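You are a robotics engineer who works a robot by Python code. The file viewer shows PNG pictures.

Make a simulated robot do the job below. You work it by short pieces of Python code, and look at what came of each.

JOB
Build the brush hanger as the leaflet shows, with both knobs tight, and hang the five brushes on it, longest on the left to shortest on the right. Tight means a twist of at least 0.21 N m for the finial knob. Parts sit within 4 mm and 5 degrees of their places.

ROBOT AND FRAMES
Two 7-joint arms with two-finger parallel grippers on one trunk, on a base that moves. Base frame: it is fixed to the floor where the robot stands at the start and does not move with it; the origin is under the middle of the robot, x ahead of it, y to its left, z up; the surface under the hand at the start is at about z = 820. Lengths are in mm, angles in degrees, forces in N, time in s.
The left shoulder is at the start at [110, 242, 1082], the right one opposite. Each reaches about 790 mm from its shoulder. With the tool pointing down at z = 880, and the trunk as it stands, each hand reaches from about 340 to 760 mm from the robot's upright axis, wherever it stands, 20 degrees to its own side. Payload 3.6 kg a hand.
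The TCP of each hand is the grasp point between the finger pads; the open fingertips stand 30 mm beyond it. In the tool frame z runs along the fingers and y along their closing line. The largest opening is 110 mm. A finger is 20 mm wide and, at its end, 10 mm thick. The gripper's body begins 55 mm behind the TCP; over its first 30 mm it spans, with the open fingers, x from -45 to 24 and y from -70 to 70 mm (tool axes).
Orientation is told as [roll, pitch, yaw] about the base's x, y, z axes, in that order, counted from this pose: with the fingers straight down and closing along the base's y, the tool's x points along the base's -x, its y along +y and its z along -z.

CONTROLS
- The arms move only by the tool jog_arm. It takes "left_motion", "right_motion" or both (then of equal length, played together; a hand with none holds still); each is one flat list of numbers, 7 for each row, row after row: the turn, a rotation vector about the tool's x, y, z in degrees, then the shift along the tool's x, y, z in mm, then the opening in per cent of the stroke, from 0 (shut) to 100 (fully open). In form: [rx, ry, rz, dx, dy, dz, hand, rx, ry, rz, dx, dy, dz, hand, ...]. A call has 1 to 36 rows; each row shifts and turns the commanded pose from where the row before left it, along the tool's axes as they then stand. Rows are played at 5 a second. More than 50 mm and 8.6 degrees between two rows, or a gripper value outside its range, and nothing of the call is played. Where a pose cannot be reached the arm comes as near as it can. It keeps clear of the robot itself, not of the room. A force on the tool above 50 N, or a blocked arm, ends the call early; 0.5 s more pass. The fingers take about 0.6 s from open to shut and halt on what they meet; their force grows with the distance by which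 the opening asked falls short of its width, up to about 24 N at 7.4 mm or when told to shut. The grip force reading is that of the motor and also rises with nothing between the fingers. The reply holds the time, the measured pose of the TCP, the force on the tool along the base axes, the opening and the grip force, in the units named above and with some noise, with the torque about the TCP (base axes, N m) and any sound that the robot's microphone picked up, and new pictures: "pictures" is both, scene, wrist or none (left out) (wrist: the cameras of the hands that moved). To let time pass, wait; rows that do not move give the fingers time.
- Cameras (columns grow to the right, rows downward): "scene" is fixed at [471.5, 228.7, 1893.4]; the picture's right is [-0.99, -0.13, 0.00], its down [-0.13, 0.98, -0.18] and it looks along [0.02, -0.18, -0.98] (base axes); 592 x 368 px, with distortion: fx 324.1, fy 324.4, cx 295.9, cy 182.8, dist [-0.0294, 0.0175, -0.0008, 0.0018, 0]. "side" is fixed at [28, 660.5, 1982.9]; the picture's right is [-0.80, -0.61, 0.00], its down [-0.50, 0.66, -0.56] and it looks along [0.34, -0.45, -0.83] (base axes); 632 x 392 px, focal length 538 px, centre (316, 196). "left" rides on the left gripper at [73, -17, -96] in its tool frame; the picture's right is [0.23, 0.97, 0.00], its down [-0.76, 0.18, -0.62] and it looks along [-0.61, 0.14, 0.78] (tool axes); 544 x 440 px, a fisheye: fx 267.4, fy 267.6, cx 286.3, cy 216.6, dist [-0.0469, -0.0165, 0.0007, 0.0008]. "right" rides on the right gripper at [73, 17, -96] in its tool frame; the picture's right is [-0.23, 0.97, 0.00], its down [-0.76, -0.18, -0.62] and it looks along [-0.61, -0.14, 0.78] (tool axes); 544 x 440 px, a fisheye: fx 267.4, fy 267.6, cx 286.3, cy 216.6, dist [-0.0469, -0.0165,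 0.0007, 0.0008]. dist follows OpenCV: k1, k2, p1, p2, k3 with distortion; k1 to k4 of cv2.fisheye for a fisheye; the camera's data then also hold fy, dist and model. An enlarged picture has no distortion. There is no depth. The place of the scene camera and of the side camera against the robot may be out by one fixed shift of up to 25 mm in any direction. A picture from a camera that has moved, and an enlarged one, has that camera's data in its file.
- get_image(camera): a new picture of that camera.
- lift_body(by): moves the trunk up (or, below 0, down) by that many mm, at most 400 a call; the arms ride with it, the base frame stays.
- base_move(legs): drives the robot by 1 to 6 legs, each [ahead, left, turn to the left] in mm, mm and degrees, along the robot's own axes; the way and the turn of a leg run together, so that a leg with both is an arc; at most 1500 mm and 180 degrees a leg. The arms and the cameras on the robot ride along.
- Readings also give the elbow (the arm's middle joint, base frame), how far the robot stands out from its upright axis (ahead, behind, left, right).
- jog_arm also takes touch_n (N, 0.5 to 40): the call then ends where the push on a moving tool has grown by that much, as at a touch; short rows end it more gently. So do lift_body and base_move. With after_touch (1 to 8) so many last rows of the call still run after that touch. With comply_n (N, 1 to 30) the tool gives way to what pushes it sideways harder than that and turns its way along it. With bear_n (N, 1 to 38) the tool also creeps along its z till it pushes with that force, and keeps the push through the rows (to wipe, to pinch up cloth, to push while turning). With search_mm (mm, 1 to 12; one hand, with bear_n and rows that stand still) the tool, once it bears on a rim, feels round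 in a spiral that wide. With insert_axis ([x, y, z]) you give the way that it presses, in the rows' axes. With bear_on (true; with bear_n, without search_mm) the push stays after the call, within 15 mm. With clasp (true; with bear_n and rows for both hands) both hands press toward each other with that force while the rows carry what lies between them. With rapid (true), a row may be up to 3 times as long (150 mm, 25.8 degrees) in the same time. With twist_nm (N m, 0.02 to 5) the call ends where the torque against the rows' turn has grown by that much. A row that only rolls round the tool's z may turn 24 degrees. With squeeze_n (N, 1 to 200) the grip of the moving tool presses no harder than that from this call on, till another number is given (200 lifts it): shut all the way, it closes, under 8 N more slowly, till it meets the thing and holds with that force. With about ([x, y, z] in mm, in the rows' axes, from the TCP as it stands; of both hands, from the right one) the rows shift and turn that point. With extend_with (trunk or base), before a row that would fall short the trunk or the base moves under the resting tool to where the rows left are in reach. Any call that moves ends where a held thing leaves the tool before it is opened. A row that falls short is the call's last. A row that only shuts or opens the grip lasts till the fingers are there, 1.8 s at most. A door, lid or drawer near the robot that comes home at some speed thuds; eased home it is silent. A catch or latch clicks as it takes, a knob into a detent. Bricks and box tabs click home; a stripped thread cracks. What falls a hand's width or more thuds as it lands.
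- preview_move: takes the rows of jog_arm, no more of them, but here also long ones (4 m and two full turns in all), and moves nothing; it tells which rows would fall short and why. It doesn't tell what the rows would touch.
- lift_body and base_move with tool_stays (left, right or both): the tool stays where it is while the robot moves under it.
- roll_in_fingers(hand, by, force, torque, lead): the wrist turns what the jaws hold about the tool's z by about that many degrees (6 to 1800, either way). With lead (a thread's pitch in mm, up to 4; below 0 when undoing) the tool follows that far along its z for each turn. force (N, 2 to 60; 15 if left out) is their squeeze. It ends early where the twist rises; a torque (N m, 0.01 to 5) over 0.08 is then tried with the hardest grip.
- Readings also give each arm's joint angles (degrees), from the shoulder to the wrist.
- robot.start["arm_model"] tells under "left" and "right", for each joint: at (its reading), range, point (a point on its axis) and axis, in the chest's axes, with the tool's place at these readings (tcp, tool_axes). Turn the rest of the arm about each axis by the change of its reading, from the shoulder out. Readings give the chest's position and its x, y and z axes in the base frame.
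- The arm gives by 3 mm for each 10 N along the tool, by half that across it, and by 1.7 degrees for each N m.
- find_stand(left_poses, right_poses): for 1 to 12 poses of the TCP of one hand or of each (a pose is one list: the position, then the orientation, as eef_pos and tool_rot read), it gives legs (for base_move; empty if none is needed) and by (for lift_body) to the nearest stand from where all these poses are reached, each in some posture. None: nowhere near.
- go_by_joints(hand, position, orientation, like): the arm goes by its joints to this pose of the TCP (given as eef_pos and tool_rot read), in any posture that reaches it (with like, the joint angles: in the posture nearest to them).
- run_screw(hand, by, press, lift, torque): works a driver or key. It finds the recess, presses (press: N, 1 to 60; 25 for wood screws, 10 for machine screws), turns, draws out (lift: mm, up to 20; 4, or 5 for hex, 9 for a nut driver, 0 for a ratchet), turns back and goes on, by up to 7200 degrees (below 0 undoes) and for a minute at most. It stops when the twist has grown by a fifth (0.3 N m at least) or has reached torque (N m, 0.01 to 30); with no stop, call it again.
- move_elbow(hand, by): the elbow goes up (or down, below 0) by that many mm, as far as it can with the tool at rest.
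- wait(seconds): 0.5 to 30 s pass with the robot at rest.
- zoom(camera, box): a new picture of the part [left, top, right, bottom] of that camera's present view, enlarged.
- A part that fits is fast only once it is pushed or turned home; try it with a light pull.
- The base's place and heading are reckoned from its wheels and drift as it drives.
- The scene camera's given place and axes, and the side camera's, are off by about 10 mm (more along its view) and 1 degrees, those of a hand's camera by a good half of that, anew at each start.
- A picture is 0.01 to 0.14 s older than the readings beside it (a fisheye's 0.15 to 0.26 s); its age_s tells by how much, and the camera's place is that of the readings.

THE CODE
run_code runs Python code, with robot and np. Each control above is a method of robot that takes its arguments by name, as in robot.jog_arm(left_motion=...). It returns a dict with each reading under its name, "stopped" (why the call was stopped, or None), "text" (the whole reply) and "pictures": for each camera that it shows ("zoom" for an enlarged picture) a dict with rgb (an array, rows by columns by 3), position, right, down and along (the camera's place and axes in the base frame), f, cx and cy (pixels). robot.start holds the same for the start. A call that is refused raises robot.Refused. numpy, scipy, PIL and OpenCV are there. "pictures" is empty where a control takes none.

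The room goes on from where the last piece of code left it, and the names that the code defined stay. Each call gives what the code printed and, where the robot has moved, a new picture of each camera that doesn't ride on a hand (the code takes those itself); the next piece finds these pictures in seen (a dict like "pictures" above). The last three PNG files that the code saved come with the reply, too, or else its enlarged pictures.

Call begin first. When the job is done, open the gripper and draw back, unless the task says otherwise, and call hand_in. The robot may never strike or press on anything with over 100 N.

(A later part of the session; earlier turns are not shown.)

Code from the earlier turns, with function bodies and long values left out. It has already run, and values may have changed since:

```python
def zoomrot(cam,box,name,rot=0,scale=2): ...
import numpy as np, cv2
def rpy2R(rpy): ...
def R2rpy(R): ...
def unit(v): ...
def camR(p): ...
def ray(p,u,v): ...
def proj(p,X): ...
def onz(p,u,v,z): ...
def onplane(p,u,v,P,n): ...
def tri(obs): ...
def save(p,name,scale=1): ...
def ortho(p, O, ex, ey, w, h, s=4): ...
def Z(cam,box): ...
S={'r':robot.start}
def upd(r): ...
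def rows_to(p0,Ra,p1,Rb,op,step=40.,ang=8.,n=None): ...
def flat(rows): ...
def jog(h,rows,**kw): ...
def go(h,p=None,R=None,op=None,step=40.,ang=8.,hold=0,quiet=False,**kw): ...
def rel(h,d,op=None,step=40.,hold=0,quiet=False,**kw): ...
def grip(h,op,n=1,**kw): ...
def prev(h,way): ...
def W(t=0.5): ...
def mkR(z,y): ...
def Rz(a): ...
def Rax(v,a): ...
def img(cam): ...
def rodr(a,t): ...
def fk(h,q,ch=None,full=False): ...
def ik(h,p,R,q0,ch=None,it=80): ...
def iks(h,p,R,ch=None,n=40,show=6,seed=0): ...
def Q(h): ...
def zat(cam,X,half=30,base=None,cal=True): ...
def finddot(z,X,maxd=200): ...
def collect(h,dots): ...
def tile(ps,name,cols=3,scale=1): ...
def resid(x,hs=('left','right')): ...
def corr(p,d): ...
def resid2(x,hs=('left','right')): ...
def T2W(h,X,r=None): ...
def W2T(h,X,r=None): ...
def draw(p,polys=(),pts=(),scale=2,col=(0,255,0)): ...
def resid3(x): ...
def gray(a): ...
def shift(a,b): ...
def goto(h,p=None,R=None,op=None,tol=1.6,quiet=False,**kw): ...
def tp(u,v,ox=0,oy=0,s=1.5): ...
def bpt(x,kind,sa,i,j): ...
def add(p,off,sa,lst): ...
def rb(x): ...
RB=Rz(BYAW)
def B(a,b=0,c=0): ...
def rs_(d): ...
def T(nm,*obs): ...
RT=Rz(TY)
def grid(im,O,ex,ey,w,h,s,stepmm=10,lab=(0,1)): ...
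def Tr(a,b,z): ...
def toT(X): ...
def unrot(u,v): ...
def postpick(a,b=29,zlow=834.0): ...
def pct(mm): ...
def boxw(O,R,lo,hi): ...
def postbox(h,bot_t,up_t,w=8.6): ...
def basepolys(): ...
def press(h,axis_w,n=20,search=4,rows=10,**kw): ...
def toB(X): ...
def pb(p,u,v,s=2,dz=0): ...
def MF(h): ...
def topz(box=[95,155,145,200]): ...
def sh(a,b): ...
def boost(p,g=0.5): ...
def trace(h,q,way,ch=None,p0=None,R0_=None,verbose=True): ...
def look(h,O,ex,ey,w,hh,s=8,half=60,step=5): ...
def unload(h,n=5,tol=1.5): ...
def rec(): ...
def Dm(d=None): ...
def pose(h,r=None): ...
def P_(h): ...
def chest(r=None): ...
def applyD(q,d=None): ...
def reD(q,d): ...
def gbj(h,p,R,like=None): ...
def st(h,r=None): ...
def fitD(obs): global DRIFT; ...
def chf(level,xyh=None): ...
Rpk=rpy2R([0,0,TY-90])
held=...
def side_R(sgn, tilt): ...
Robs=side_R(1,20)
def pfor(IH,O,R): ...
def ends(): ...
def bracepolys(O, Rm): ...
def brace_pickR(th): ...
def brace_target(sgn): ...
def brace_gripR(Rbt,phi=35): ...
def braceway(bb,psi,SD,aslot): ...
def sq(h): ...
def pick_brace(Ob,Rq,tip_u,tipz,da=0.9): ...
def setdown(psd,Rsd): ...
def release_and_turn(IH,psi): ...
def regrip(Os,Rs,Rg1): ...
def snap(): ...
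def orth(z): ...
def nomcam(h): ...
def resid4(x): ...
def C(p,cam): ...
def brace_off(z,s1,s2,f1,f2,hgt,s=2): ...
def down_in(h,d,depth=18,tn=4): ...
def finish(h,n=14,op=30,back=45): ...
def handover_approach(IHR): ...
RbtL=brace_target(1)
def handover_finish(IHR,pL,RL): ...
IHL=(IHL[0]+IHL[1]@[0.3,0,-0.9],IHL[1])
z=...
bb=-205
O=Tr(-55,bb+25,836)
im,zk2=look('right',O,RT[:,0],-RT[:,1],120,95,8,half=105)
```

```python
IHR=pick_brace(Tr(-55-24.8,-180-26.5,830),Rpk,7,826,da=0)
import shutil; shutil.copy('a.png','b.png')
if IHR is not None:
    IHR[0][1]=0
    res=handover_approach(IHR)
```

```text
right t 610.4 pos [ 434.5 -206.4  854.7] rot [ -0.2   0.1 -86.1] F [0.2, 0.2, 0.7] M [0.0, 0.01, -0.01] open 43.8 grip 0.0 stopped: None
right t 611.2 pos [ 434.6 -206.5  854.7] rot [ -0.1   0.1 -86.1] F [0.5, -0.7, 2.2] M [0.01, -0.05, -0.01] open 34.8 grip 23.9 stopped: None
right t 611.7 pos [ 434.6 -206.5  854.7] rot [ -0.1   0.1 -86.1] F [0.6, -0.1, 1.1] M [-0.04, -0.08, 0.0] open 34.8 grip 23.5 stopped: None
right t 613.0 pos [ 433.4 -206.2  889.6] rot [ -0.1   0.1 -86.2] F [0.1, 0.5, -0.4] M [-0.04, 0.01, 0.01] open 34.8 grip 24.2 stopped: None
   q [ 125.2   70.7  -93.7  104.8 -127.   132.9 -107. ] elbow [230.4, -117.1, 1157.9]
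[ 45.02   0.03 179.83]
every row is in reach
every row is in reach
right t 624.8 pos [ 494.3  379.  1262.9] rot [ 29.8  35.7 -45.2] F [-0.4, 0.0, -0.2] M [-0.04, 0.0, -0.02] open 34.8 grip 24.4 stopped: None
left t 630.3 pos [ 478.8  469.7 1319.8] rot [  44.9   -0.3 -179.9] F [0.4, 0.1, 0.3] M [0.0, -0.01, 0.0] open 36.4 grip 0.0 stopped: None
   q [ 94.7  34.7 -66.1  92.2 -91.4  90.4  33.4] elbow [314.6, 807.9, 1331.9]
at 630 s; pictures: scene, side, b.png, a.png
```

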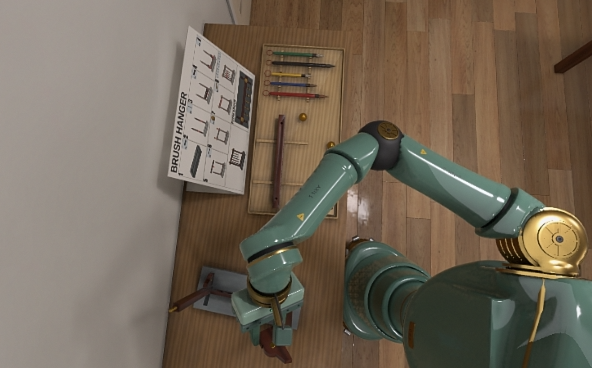

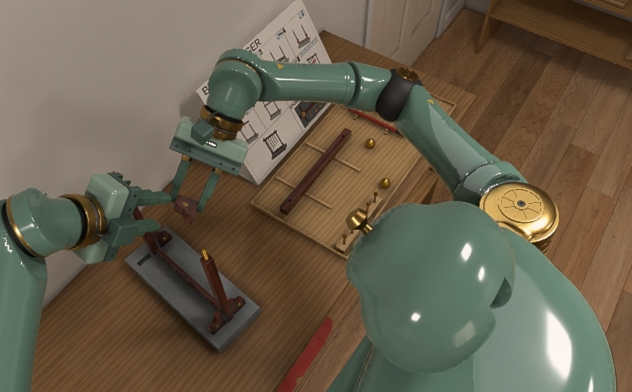

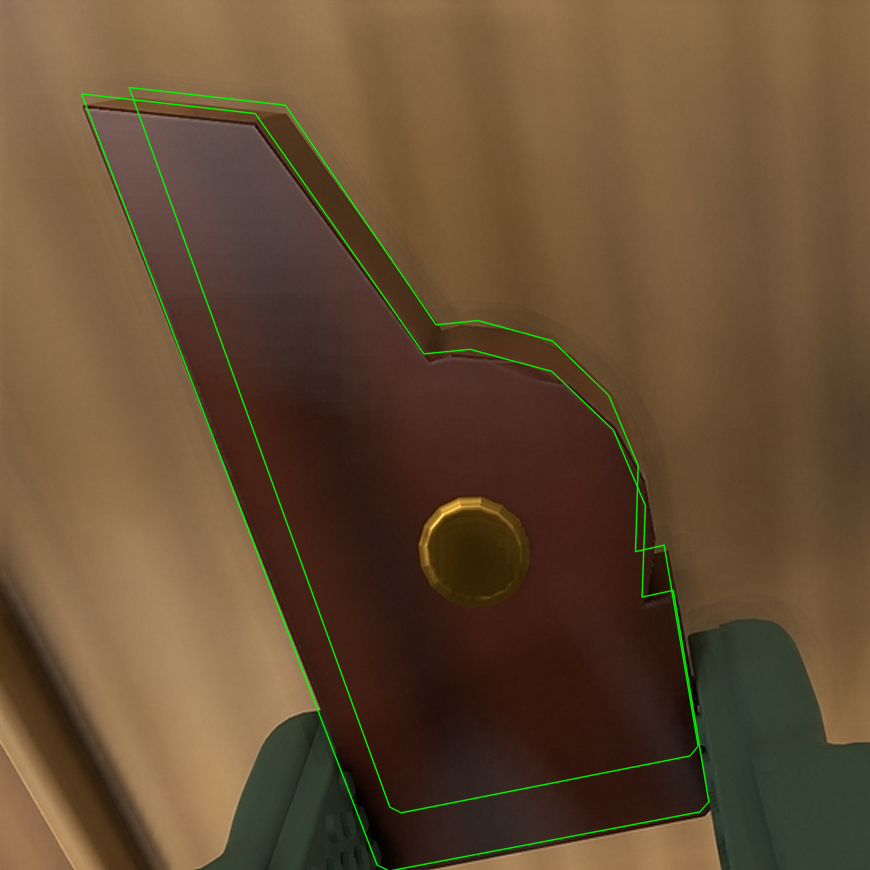

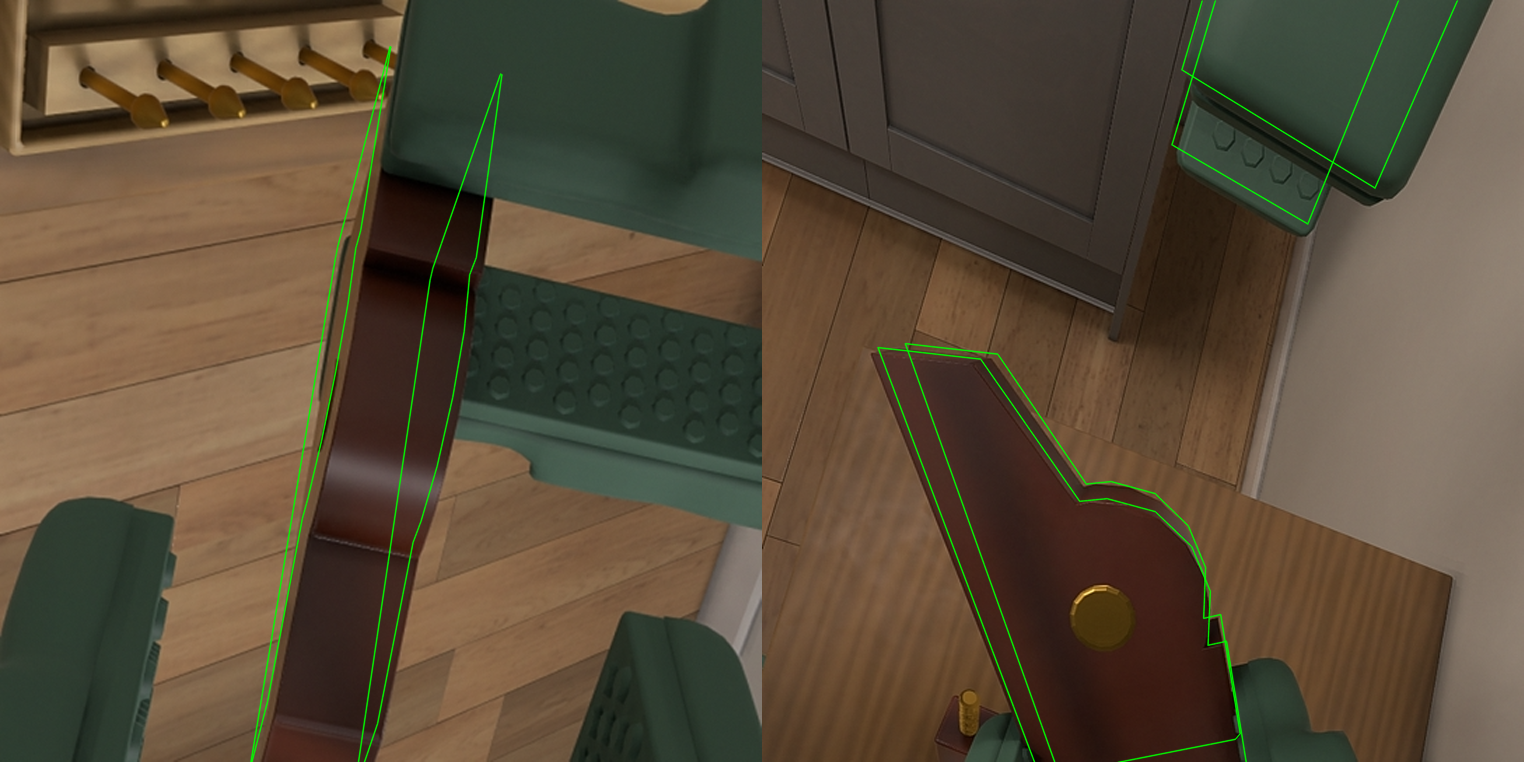

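```python
IHL,Rg2=handover_finish(IHR,*res)
print(S['r']['chest position'])
r=upd(robot.base_move(legs=[[60,0,0]])); print(r['stopped'],r['robot x, y, heading'],r['chest position'])
r=prev('left',[(pfor(IHL,B(124,90,30),Rg2),Rg2),(pfor(IHL,B(124,30.5,10),Rg2),Rg2),(pfor(IHL,B(124,30.5,-12),Rg2),Rg2)])
```

```text
left t 633.1 pos [ 478.2  429.  1277. ] rot [ 44.6  -0.1 179.5] F [-0.1, 0.8, -0.6] M [0.02, 0.01, 0.0] open 36.4 grip 0.2 stopped: None
left t 633.9 pos [ 478.8  428.5 1278.7] rot [ 45.   -0.1 179.6] F [1.2, -1.2, 0.0] M [-0.26, -0.05, -0.01] open 11.5 grip 24.2 stopped: None
left t 634.4 pos [ 478.8  428.4 1278.6] rot [ 45.   -0.1 179.6] F [1.0, -1.0, 2.0] M [-0.27, -0.06, -0.04] open 11.5 grip 23.9 stopped: None
right t 635.1 pos [ 493.1  378.5 1262.7] rot [ 29.3  35.1 -45.2] F [0.2, -0.6, -0.1] M [0.0, 0.01, 0.01] open 60.2 grip 0.1 stopped: None
   q [ 94.   46.9 -72.6  87.  -94.8 103.3  97.2] elbow [275.6, 858.0, 1324.2]
left t 644.4 pos [ 499.9  599.9 1061.8] rot [ -0.2 -35.7 -93.5] F [-0.6, 0.1, 0.0] M [-0.01, 0.01, -0.04] open 11.4 grip 23.7 stopped: None
right t 644.4 pos [ 477.9  120.4 1068.9] rot [ -0.2   0.3 -80.3] F [-0.2, 0.2, 0.2] M [0.0, -0.02, 0.02] open 60.2 grip 0.1 stopped: None
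[84.9, 407.6, 1116.0]
None [63.6, 408.0, 0.3] [147.1, 408.5, 1115.1]
every row is in reach
at 646 s; pictures: scene, side, a.png
```

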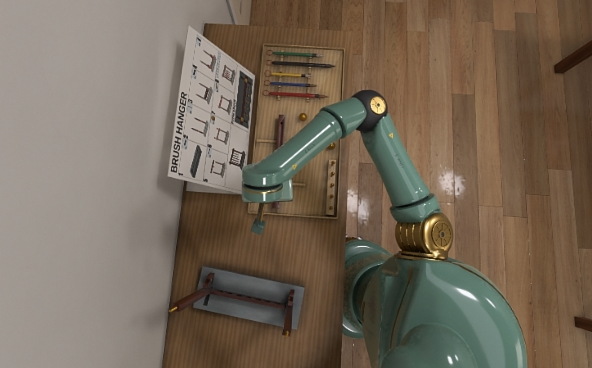

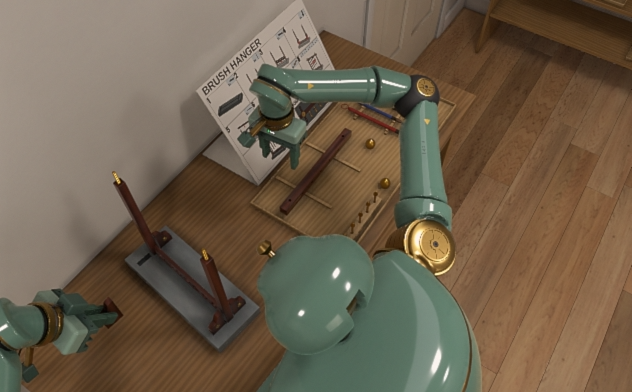

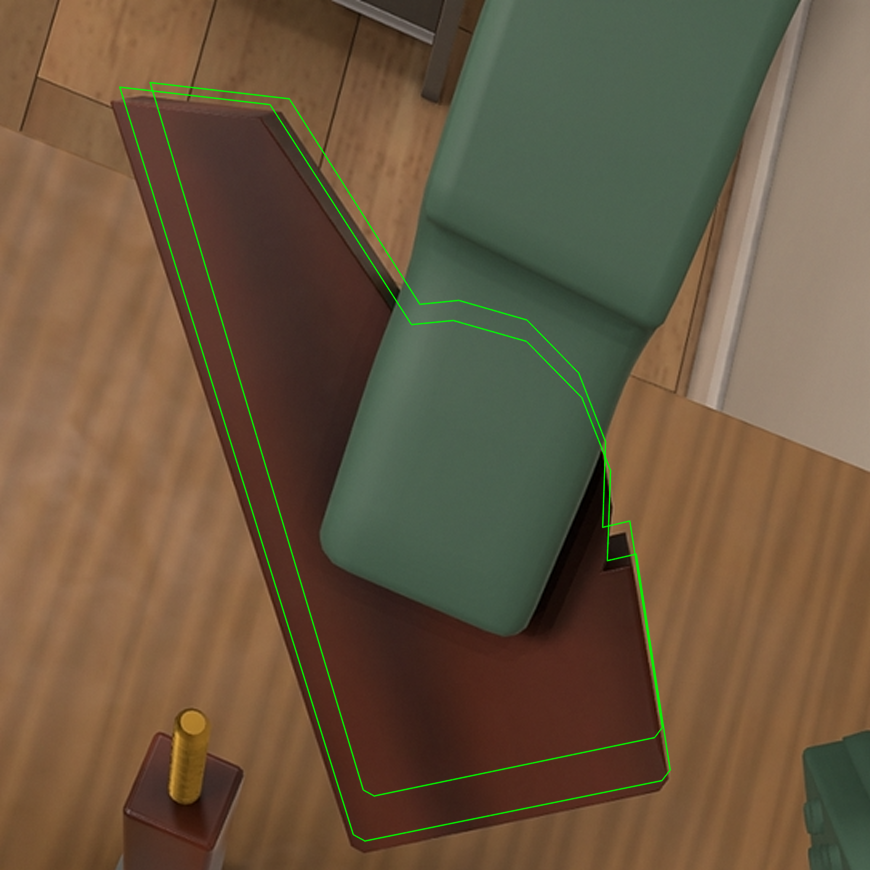

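```python
IHL=(IHL[0]+IHL[1]@[-0.6,0,-0.9],IHL[1])
go('left',pfor(IHL,B(124,90,30),Rg2),Rg2,step=25,ang=6); sq('left')
go('left',pfor(IHL,B(124,38,14),Rg2),Rg2,step=15,quiet=True,touch_n=4)
goto('left',pfor(IHL,B(124,32,6),Rg2),Rg2,step=10); sq('left')
O,Rm=held('left',IHL); print(toB(O)); z=zat('left',O+Rm@[15,0,0],30); save(draw(z,bracepolys(O,Rm),scale=2),'b.png')
```

```text
left t 648.2 pos [711.6 507.7 934.3] rot [ -0.3 -35.7 -93.5] F [0.3, -0.3, -0.3] M [-0.01, -0.01, 0.0] open 11.4 grip 24.0 stopped: None
   q [  92.2   22.6  -71.9   57.4 -103.1   95.3   88.4] elbow [459.1, 745.8, 1065.6]
left t 652.4 pos [706.7 449.7 912.4] rot [  0.3 -35.5 -93.8] F [0.4, 0.2, -0.3] M [-0.02, -0.03, 0.02] open 11.4 grip 23.8 stopped: None
   q [  89.8   16.   -72.    56.5 -104.8   89.6   94.5] elbow [465.2, 711.9, 1055.2]
[123.8   32.04   6.88]
at 652 s; pictures: scene, side, b.png
```

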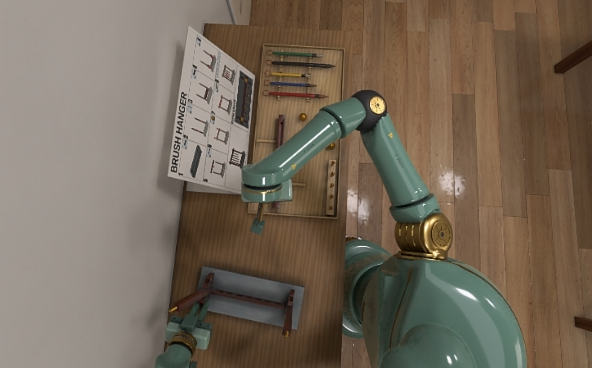

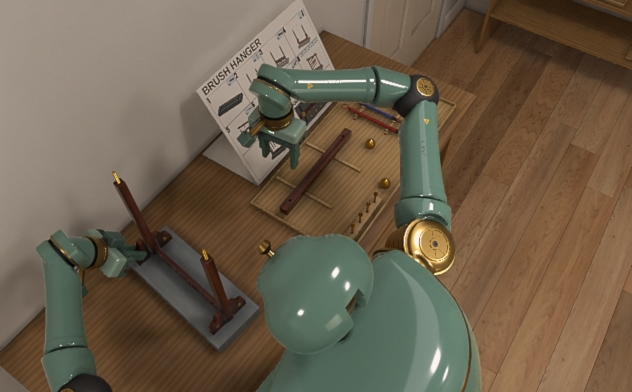

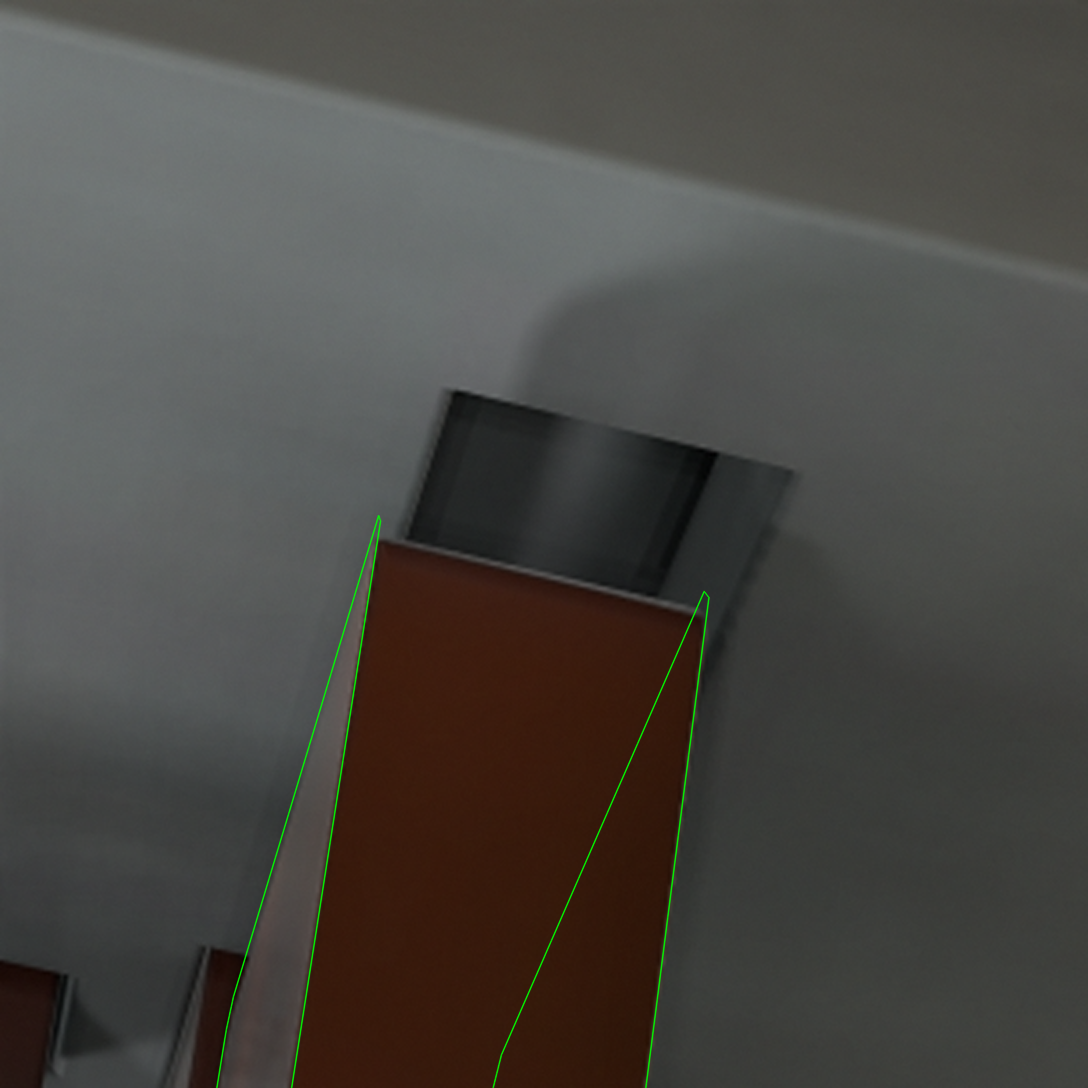

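```python
brace_off(z,(442,388),(799,473),(380,538),(706,612),7.7)
a_,b_=pb(z,442,388),pb(z,799,473); c_,d_=pb(z,380,538,2,7.7),pb(z,706,612,2,7.7); off=(c_+d_-a_-b_)/2
r=down_in('left',RB@[-off[0]+0.2,-1.7-off[1],0],depth=22)
O,Rm=held('left',IHL); print(toB(O)); z=zat('left',B(126,46,2),30); save(draw(z,[],scale=1.5),'a.png')
```

```text
slot [119.59  47.26   0.  ] [132.91  47.2    0.  ] 13.319048099171672
 h 6.2 brace-slot [-1.99 -0.66  6.2 ] w 11.990866835263061
 h 7.7 brace-slot [-2.28  1.33  7.7 ] w 11.795715893281573
 h 9.2 brace-slot [-2.56  3.32  9.2 ] w 11.600564951300084
left t 654.3 pos [708.  446.7 903.4] rot [  0.4 -35.5 -93.8] F [0.2, 0.7, 0.1] M [-0.01, -0.02, -0.01] open 11.4 grip 23.9 stopped: stopped in row 7 (left hand): the force on the tool changed by as much as was asked; the commanded pose now lies on the row's line, as far along as the tool got
[125.38  29.13  -2.12]
at 654 s; pictures: scene, side, a.png
```

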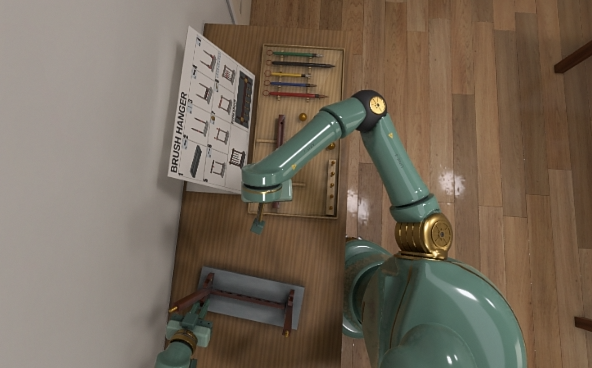

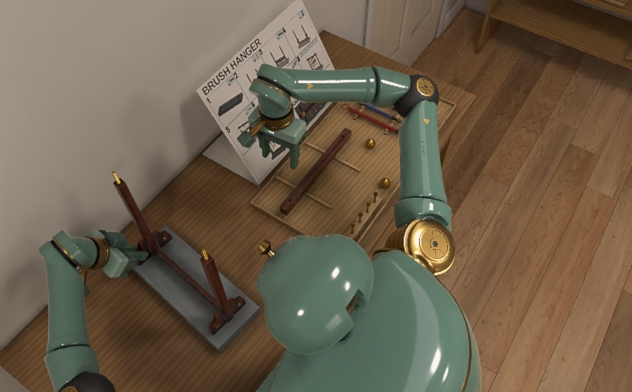

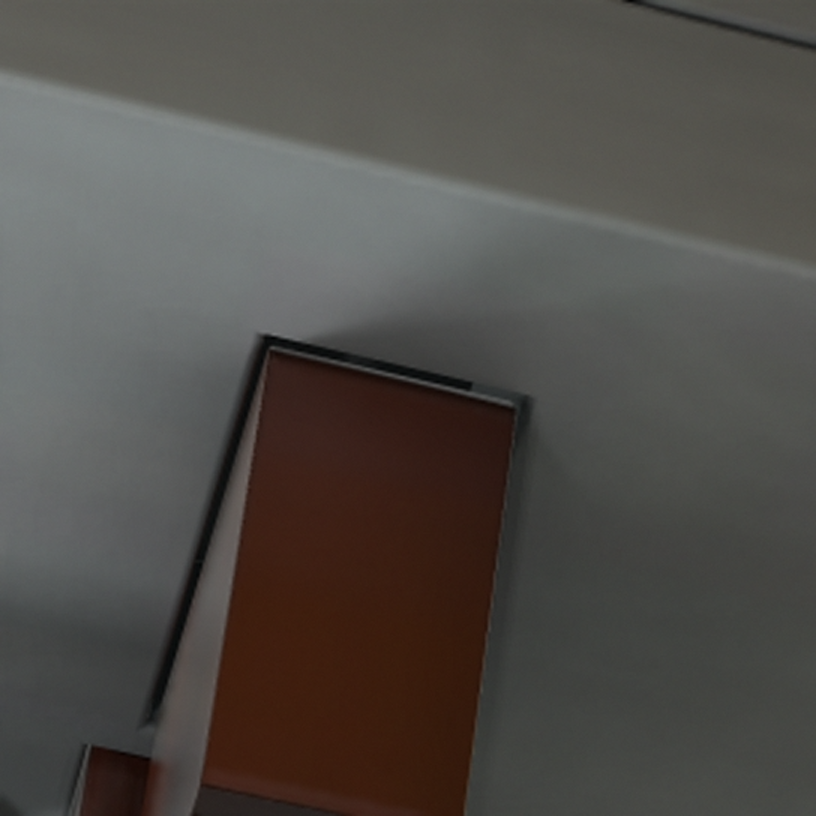

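```python
r=press('left',[0,0,-1],10,1.5,rows=8)
O,Rm=held('left',IHL); print(toB(O))
if toB(O)[2]<-10:
    finish('left')
    z=zat('left',B(126,40,25),55); save(draw(z,bracepolys(B(126,29.5,-12),RbtL),scale=1.4),'a.png')
    go('left',B(20,190,150),step=25)
    save(Z('side',[105,160,275,360]),'b.png',2)
```

```text
left t 672.1 pos [707.4 446.7 890.6] rot [  0.5 -35.6 -93.3] F [1.2, 0.2, 10.1] M [-0.03, -0.06, 0.03] open 11.4 grip 24.2 stopped: None
    the left tool went since the first touch: [0.0, 0.2, -0.3]
[125.   29.  -14.9]
left t 673.5 pos [707.5 446.6 890.5] rot [  0.3 -35.5 -93.5] F [2.2, -0.3, 15.0] M [-0.1, -0.05, 0.0] open 11.4 grip 23.8 stopped: None
unloaded [708.3 447.  890.7] [ 0.88 -0.36  0.2 ]
left t 678.1 pos [709.7 471.4 928.7] rot [  0.2 -35.1 -93.7] F [-0.5, 0.2, -0.2] M [-0.01, 0.01, 0.01] open 30.4 grip 0.0 stopped: None
left t 680.1 pos [ 613.   599.9 1004.1] rot [  0.3 -35.1 -93.7] F [0.2, -0.8, -0.9] M [0.05, -0.03, -0.01] open 30.4 grip 0.1 stopped: None
at 680 s; pictures: scene, side, a.png, b.png
```

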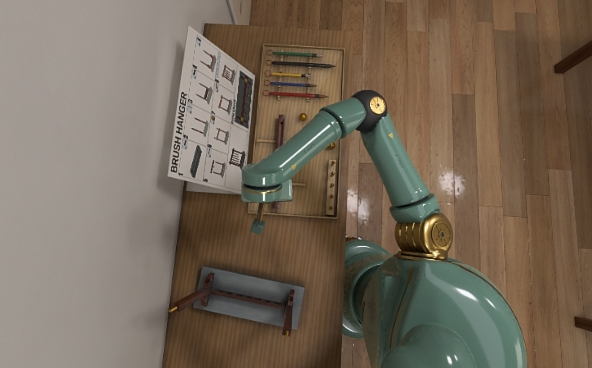

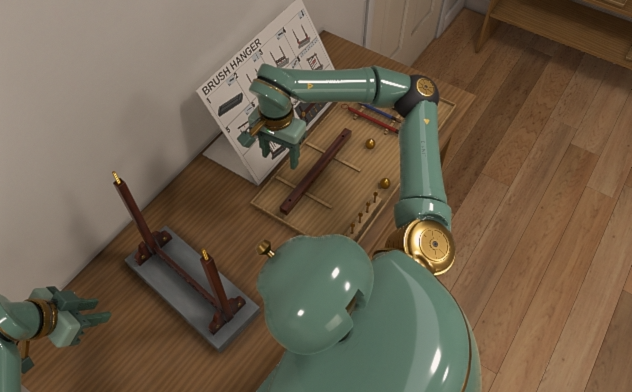

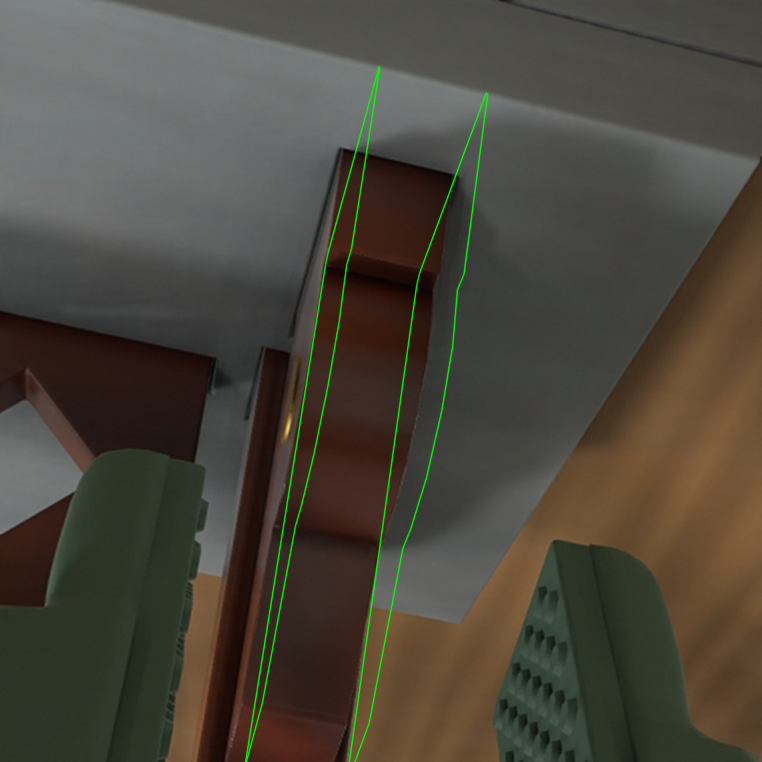

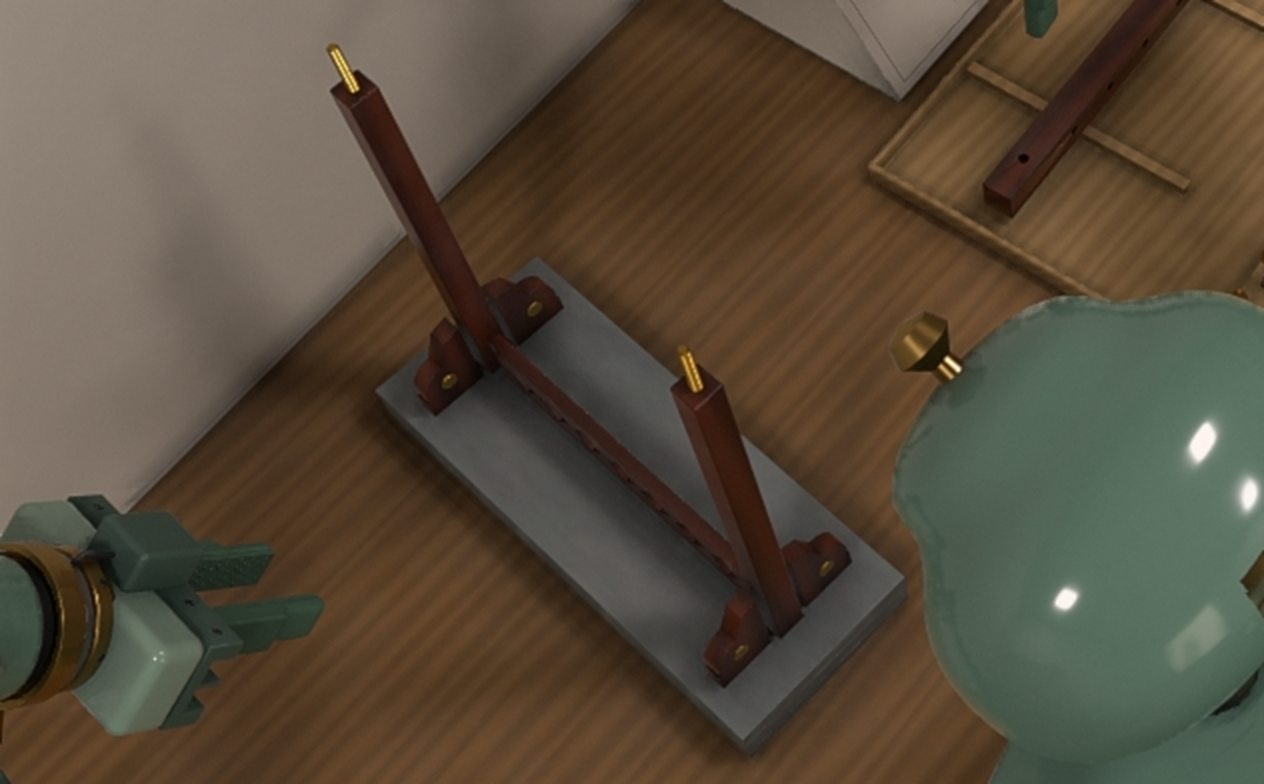

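```python
import inspect
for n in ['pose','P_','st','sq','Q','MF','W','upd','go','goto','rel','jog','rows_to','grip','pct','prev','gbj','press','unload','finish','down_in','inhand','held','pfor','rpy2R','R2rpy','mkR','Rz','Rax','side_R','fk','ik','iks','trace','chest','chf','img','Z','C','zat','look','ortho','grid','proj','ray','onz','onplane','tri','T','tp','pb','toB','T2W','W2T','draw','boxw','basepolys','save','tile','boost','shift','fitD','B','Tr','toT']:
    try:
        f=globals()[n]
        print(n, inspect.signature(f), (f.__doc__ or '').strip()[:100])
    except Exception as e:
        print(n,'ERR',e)
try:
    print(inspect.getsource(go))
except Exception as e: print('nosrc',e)
p=robot.get_image(camera='scene')['pictures']['scene']
p2=robot.get_image(camera='side')['pictures']['side']
from PIL import Image
Image.fromarray(p['rgb']).resize((1184,736),Image.LANCZOS).save('a.png')
Image.fromarray(p2['rgb']).resize((1264,784),Image.LANCZOS).save('b.png')
```

```text
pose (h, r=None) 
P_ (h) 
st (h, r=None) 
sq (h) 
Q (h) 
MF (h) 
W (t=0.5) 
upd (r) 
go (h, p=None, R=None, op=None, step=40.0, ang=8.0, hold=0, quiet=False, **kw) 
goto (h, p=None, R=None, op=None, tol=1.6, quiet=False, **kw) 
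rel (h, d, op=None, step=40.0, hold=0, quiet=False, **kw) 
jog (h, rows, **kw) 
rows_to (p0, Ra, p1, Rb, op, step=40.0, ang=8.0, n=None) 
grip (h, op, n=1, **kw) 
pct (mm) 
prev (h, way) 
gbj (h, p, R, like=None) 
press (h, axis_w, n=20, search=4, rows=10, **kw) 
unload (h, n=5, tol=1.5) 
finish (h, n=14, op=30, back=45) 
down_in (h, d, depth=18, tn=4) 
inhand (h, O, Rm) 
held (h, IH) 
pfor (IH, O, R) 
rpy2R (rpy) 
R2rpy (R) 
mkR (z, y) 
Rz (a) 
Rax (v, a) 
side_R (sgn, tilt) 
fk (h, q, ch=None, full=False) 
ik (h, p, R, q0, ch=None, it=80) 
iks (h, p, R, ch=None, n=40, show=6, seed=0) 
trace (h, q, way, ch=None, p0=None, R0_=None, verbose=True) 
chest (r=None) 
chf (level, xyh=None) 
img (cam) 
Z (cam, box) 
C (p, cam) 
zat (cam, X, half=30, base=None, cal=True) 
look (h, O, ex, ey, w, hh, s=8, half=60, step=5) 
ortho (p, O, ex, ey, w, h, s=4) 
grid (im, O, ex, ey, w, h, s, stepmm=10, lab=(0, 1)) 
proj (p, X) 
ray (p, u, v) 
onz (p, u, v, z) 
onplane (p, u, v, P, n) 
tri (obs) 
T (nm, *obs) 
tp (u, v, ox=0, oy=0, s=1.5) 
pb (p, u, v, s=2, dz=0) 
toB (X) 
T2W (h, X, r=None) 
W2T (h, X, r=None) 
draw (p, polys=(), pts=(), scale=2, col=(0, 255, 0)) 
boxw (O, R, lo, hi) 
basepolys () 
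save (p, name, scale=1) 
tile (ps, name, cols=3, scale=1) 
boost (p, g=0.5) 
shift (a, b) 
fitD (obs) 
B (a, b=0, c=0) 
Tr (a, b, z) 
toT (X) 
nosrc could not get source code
at 680 s; pictures: a.png, b.png
```

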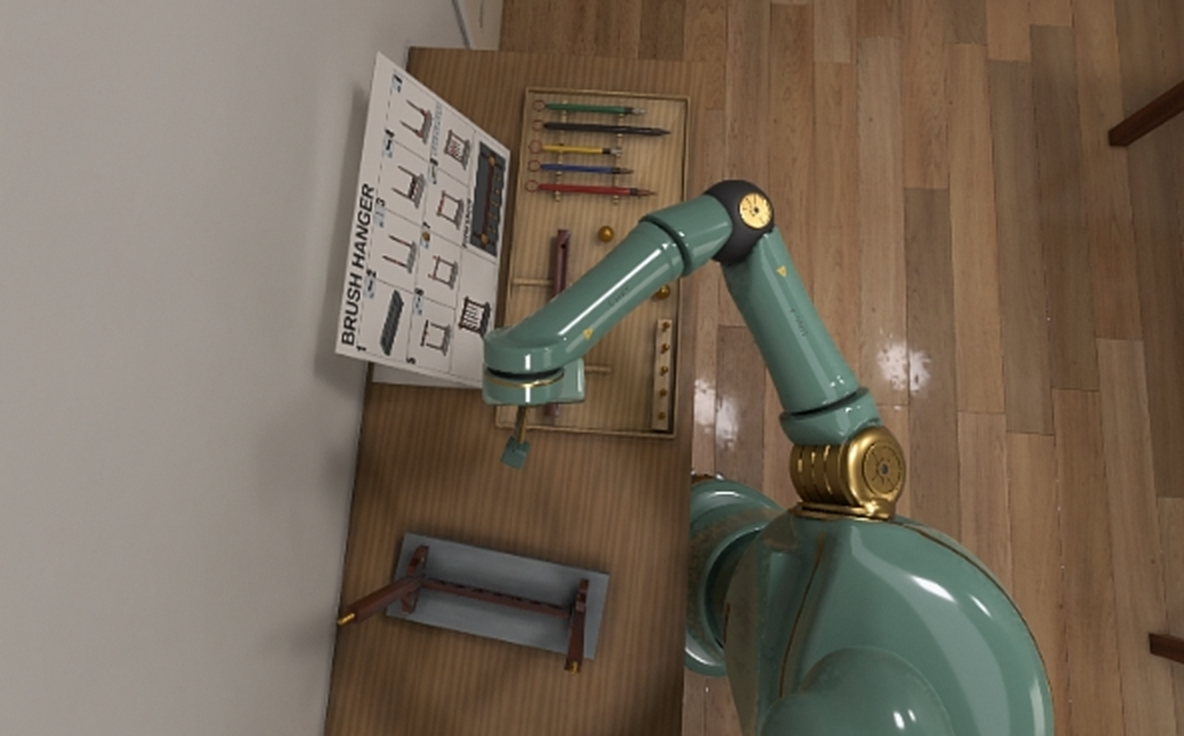

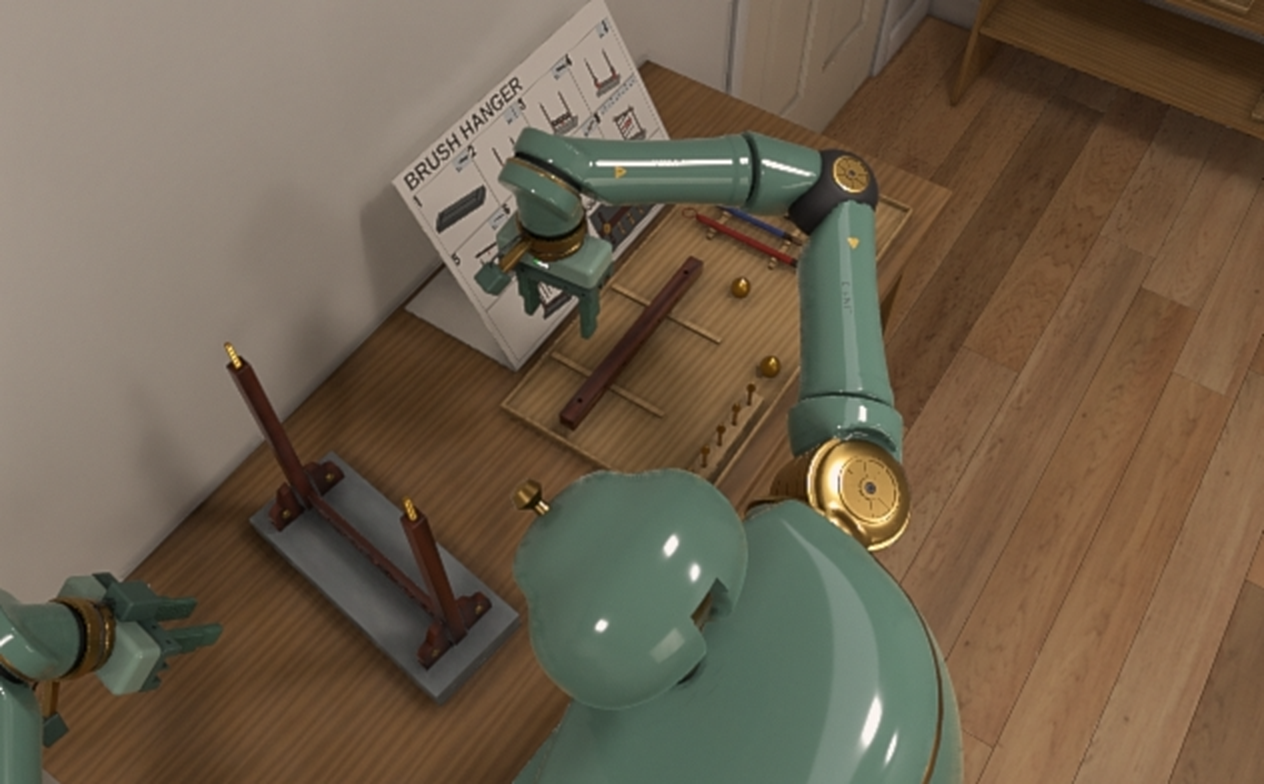

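```python
z1=robot.zoom(camera='scene',box=[200,125,265,190])['pictures']['zoom']
z2=robot.zoom(camera='scene',box=[205,55,270,140])['pictures']['zoom']
print(z1['rgb'].shape)
Image.fromarray(np.rot90(z1['rgb'],-1)).resize((900,900),Image.LANCZOS).save('a.png')
im=Image.fromarray(np.rot90(z2['rgb'],-1)); im.resize((im.width*2,im.height*2),Image.LANCZOS).save('b.png')
st('left');st('right');print(Q('left'),Q('right'))
import dis
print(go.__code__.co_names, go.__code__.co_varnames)
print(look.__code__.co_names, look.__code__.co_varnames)
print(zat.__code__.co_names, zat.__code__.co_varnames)
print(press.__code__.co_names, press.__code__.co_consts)
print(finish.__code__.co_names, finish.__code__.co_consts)
print(Rpk, Robs)
```

```text
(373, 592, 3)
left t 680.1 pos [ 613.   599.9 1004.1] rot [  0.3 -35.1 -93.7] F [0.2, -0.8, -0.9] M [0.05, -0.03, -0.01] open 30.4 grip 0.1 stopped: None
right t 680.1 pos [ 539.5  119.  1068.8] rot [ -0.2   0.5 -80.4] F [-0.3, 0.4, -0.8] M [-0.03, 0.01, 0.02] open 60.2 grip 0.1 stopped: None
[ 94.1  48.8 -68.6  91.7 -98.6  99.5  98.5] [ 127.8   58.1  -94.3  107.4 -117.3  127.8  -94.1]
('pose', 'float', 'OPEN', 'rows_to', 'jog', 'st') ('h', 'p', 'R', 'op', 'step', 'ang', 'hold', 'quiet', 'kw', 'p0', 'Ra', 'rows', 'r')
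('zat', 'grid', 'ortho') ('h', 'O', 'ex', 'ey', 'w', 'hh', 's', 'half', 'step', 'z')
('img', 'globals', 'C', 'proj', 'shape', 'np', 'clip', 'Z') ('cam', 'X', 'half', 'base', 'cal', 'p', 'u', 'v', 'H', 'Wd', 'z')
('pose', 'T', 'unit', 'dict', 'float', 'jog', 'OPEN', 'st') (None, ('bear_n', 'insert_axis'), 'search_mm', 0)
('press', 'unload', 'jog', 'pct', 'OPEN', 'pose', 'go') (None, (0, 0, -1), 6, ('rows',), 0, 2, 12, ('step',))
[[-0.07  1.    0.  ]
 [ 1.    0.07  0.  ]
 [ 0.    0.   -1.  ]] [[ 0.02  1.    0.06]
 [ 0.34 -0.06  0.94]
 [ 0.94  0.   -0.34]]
at 680 s; pictures: a.png, b.png
```

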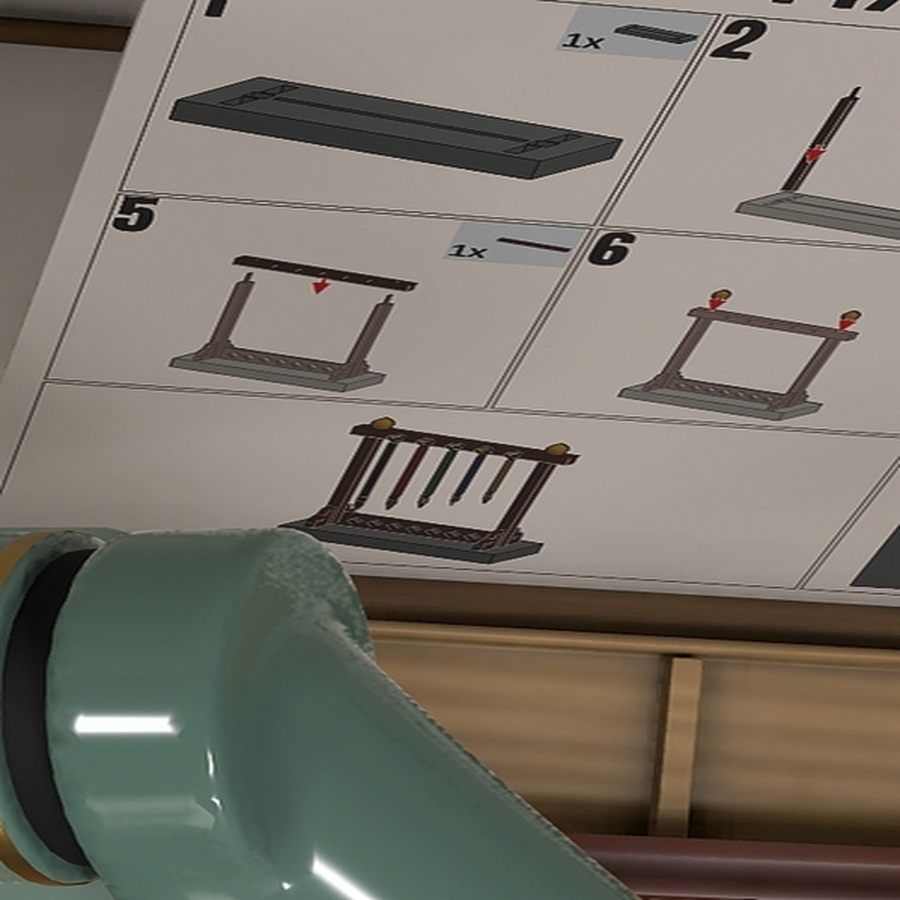

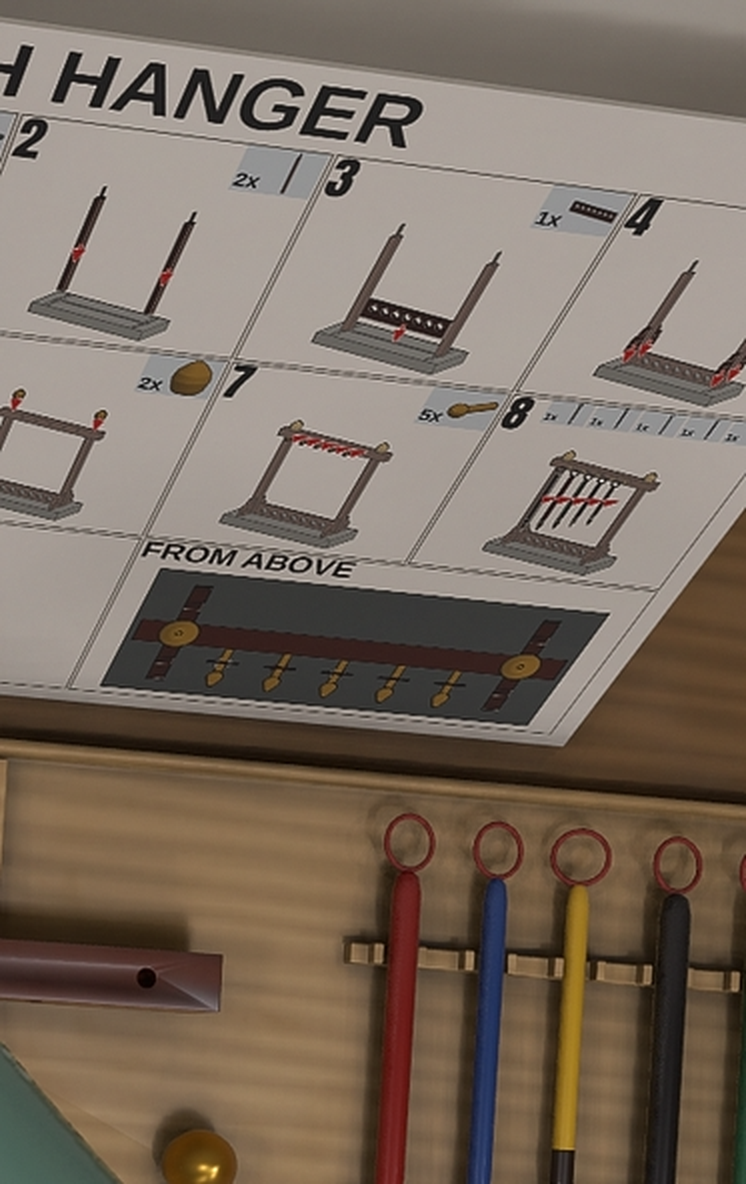

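```python
print(chest())
pk=Tr(45,-28,859); pl=B(0,0,340)
for lv in (1115,1200,1300):
  ch=chf(lv)
  for nm,p,yaw in (('pick',pk,-86.2),('place',pl,-3.7),('pick',pk,93.8),('place',pl,176.3)):
    print(lv,nm,yaw)
    iks('right',p,rpy2R([0,0,yaw]),ch=ch,n=20,show=3)
print([ (j['range']) for j in robot.start['arm_model']['right']['joints']] if 'joints' in robot.start['arm_model']['right'] else robot.start['arm_model']['right'])
```

```text
(array([ 148.5,  409.4, 1114.6]), array([[ 0.98, -0.01,  0.22],
       [ 0.01,  1.  ,  0.  ],
       [-0.22,  0.  ,  0.98]]))
1115 pick -86.2
  none
1115 place -3.7
  none
1115 pick 93.8
  none
1115 place 176.3
  none
1200 pick -86.2
  none
1200 place -3.7
  none
1200 pick 93.8
  none
1200 place 176.3
  none
1300 pick -86.2
  none
1300 place -3.7
  none
1300 pick 93.8
  none
1300 place 176.3
  none
{'at': [141.03, 49.84, -98.89, 105.5, -107.83, 127.89, -168.82], 'range': [[-66.0, 170.0], [-23.0, 147.0], [-147.0, 147.0], [2.0, 144.0], [-164.0, 164.0], [-164.0, 164.0], [-172.0, 172.0]], 'point': [[19.3, -173.7, 0.1], [19.3, -241.7, 0.1], [57.2, -313.2, 47.1], [163.1, -461.5, 171.0], [221.9, -402.6, 220.1], [312.9, -242.4, 286.3], [326.8, -242.4, 233.1]], 'axis': [[0.0, -1.0, 0.0], [0.7779, 0.0, -0.6284], [0.4053, -0.7642, 0.5017], [-0.6943, 0.0997, 0.7127], [0.4647, 0.8183, 0.3382], [-0.0364, 0.8495, -0.5264], [0.252, -0.0001, -0.9677]], 'slides': [False, False, False, False, False, False, False], 'tcp': [360.8, -242.4, 102.4], 'tool_axes': [[-0.9677, 0.0, -0.252], [0.0, 1.0, -0.0001], [0.252, -0.0001, -0.9677]]}
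at 680 s; pictures: none, as the robot has not moved
```

```python
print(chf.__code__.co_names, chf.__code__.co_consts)
print(chf(0)); print(chf(1)); print(chf(1115))
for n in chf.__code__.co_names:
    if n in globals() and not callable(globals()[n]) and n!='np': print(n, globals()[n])
```

```text
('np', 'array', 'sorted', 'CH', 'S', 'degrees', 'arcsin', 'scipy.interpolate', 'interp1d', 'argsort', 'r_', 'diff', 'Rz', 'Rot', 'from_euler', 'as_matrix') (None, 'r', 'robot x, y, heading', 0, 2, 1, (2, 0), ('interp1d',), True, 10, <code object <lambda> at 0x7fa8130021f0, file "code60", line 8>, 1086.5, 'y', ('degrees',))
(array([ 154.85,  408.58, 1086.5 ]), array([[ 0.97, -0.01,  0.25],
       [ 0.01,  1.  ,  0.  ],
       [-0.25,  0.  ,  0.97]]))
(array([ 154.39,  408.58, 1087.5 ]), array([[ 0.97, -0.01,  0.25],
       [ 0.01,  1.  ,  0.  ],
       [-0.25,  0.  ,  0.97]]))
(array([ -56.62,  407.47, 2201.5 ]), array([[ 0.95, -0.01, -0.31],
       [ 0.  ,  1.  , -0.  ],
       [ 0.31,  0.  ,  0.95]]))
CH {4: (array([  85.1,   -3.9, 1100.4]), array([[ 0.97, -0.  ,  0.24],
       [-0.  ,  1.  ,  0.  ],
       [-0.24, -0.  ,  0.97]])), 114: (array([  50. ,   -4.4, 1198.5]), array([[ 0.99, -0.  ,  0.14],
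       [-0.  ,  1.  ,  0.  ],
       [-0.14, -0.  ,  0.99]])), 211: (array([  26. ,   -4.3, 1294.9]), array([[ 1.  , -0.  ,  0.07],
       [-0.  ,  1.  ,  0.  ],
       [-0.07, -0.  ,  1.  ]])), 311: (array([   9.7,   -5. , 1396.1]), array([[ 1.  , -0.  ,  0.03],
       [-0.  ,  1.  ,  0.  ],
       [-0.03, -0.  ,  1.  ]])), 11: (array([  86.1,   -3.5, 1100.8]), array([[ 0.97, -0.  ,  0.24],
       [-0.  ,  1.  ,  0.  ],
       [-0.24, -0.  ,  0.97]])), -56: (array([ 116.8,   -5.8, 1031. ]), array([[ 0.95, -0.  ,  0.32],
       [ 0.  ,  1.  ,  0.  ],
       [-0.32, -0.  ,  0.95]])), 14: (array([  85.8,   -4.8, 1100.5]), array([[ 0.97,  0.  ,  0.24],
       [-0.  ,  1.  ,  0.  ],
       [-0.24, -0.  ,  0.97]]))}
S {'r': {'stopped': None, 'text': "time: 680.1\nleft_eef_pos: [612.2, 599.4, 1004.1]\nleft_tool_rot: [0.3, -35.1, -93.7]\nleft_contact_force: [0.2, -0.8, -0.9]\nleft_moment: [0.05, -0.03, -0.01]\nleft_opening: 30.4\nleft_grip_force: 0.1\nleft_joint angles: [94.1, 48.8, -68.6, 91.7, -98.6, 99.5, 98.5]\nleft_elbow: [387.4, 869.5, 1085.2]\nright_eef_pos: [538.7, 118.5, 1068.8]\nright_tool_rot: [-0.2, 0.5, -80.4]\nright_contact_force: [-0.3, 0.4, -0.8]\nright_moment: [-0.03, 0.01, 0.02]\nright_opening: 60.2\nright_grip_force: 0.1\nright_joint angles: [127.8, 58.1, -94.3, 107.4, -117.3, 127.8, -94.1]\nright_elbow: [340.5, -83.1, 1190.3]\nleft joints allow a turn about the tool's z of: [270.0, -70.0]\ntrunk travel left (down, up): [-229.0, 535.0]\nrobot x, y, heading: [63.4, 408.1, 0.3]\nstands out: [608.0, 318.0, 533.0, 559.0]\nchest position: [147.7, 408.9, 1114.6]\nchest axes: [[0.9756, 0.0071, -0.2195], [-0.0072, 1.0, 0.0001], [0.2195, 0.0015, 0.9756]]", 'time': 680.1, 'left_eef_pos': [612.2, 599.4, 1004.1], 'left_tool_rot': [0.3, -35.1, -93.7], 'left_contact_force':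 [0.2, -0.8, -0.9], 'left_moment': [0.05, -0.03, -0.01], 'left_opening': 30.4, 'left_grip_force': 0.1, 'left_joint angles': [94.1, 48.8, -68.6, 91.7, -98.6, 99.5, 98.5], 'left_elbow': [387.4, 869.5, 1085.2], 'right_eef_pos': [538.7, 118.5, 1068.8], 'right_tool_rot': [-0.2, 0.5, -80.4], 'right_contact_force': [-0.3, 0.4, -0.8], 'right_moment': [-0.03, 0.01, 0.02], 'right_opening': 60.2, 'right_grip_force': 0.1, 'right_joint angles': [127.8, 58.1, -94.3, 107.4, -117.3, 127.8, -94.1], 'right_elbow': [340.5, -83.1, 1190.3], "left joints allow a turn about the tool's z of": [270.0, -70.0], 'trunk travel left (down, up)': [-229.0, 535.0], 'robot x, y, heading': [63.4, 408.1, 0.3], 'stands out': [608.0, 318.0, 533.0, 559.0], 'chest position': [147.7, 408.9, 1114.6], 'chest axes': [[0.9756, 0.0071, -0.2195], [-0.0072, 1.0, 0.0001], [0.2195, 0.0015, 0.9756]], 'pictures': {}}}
at 680 s; pictures: none, as the robot has not moved
```

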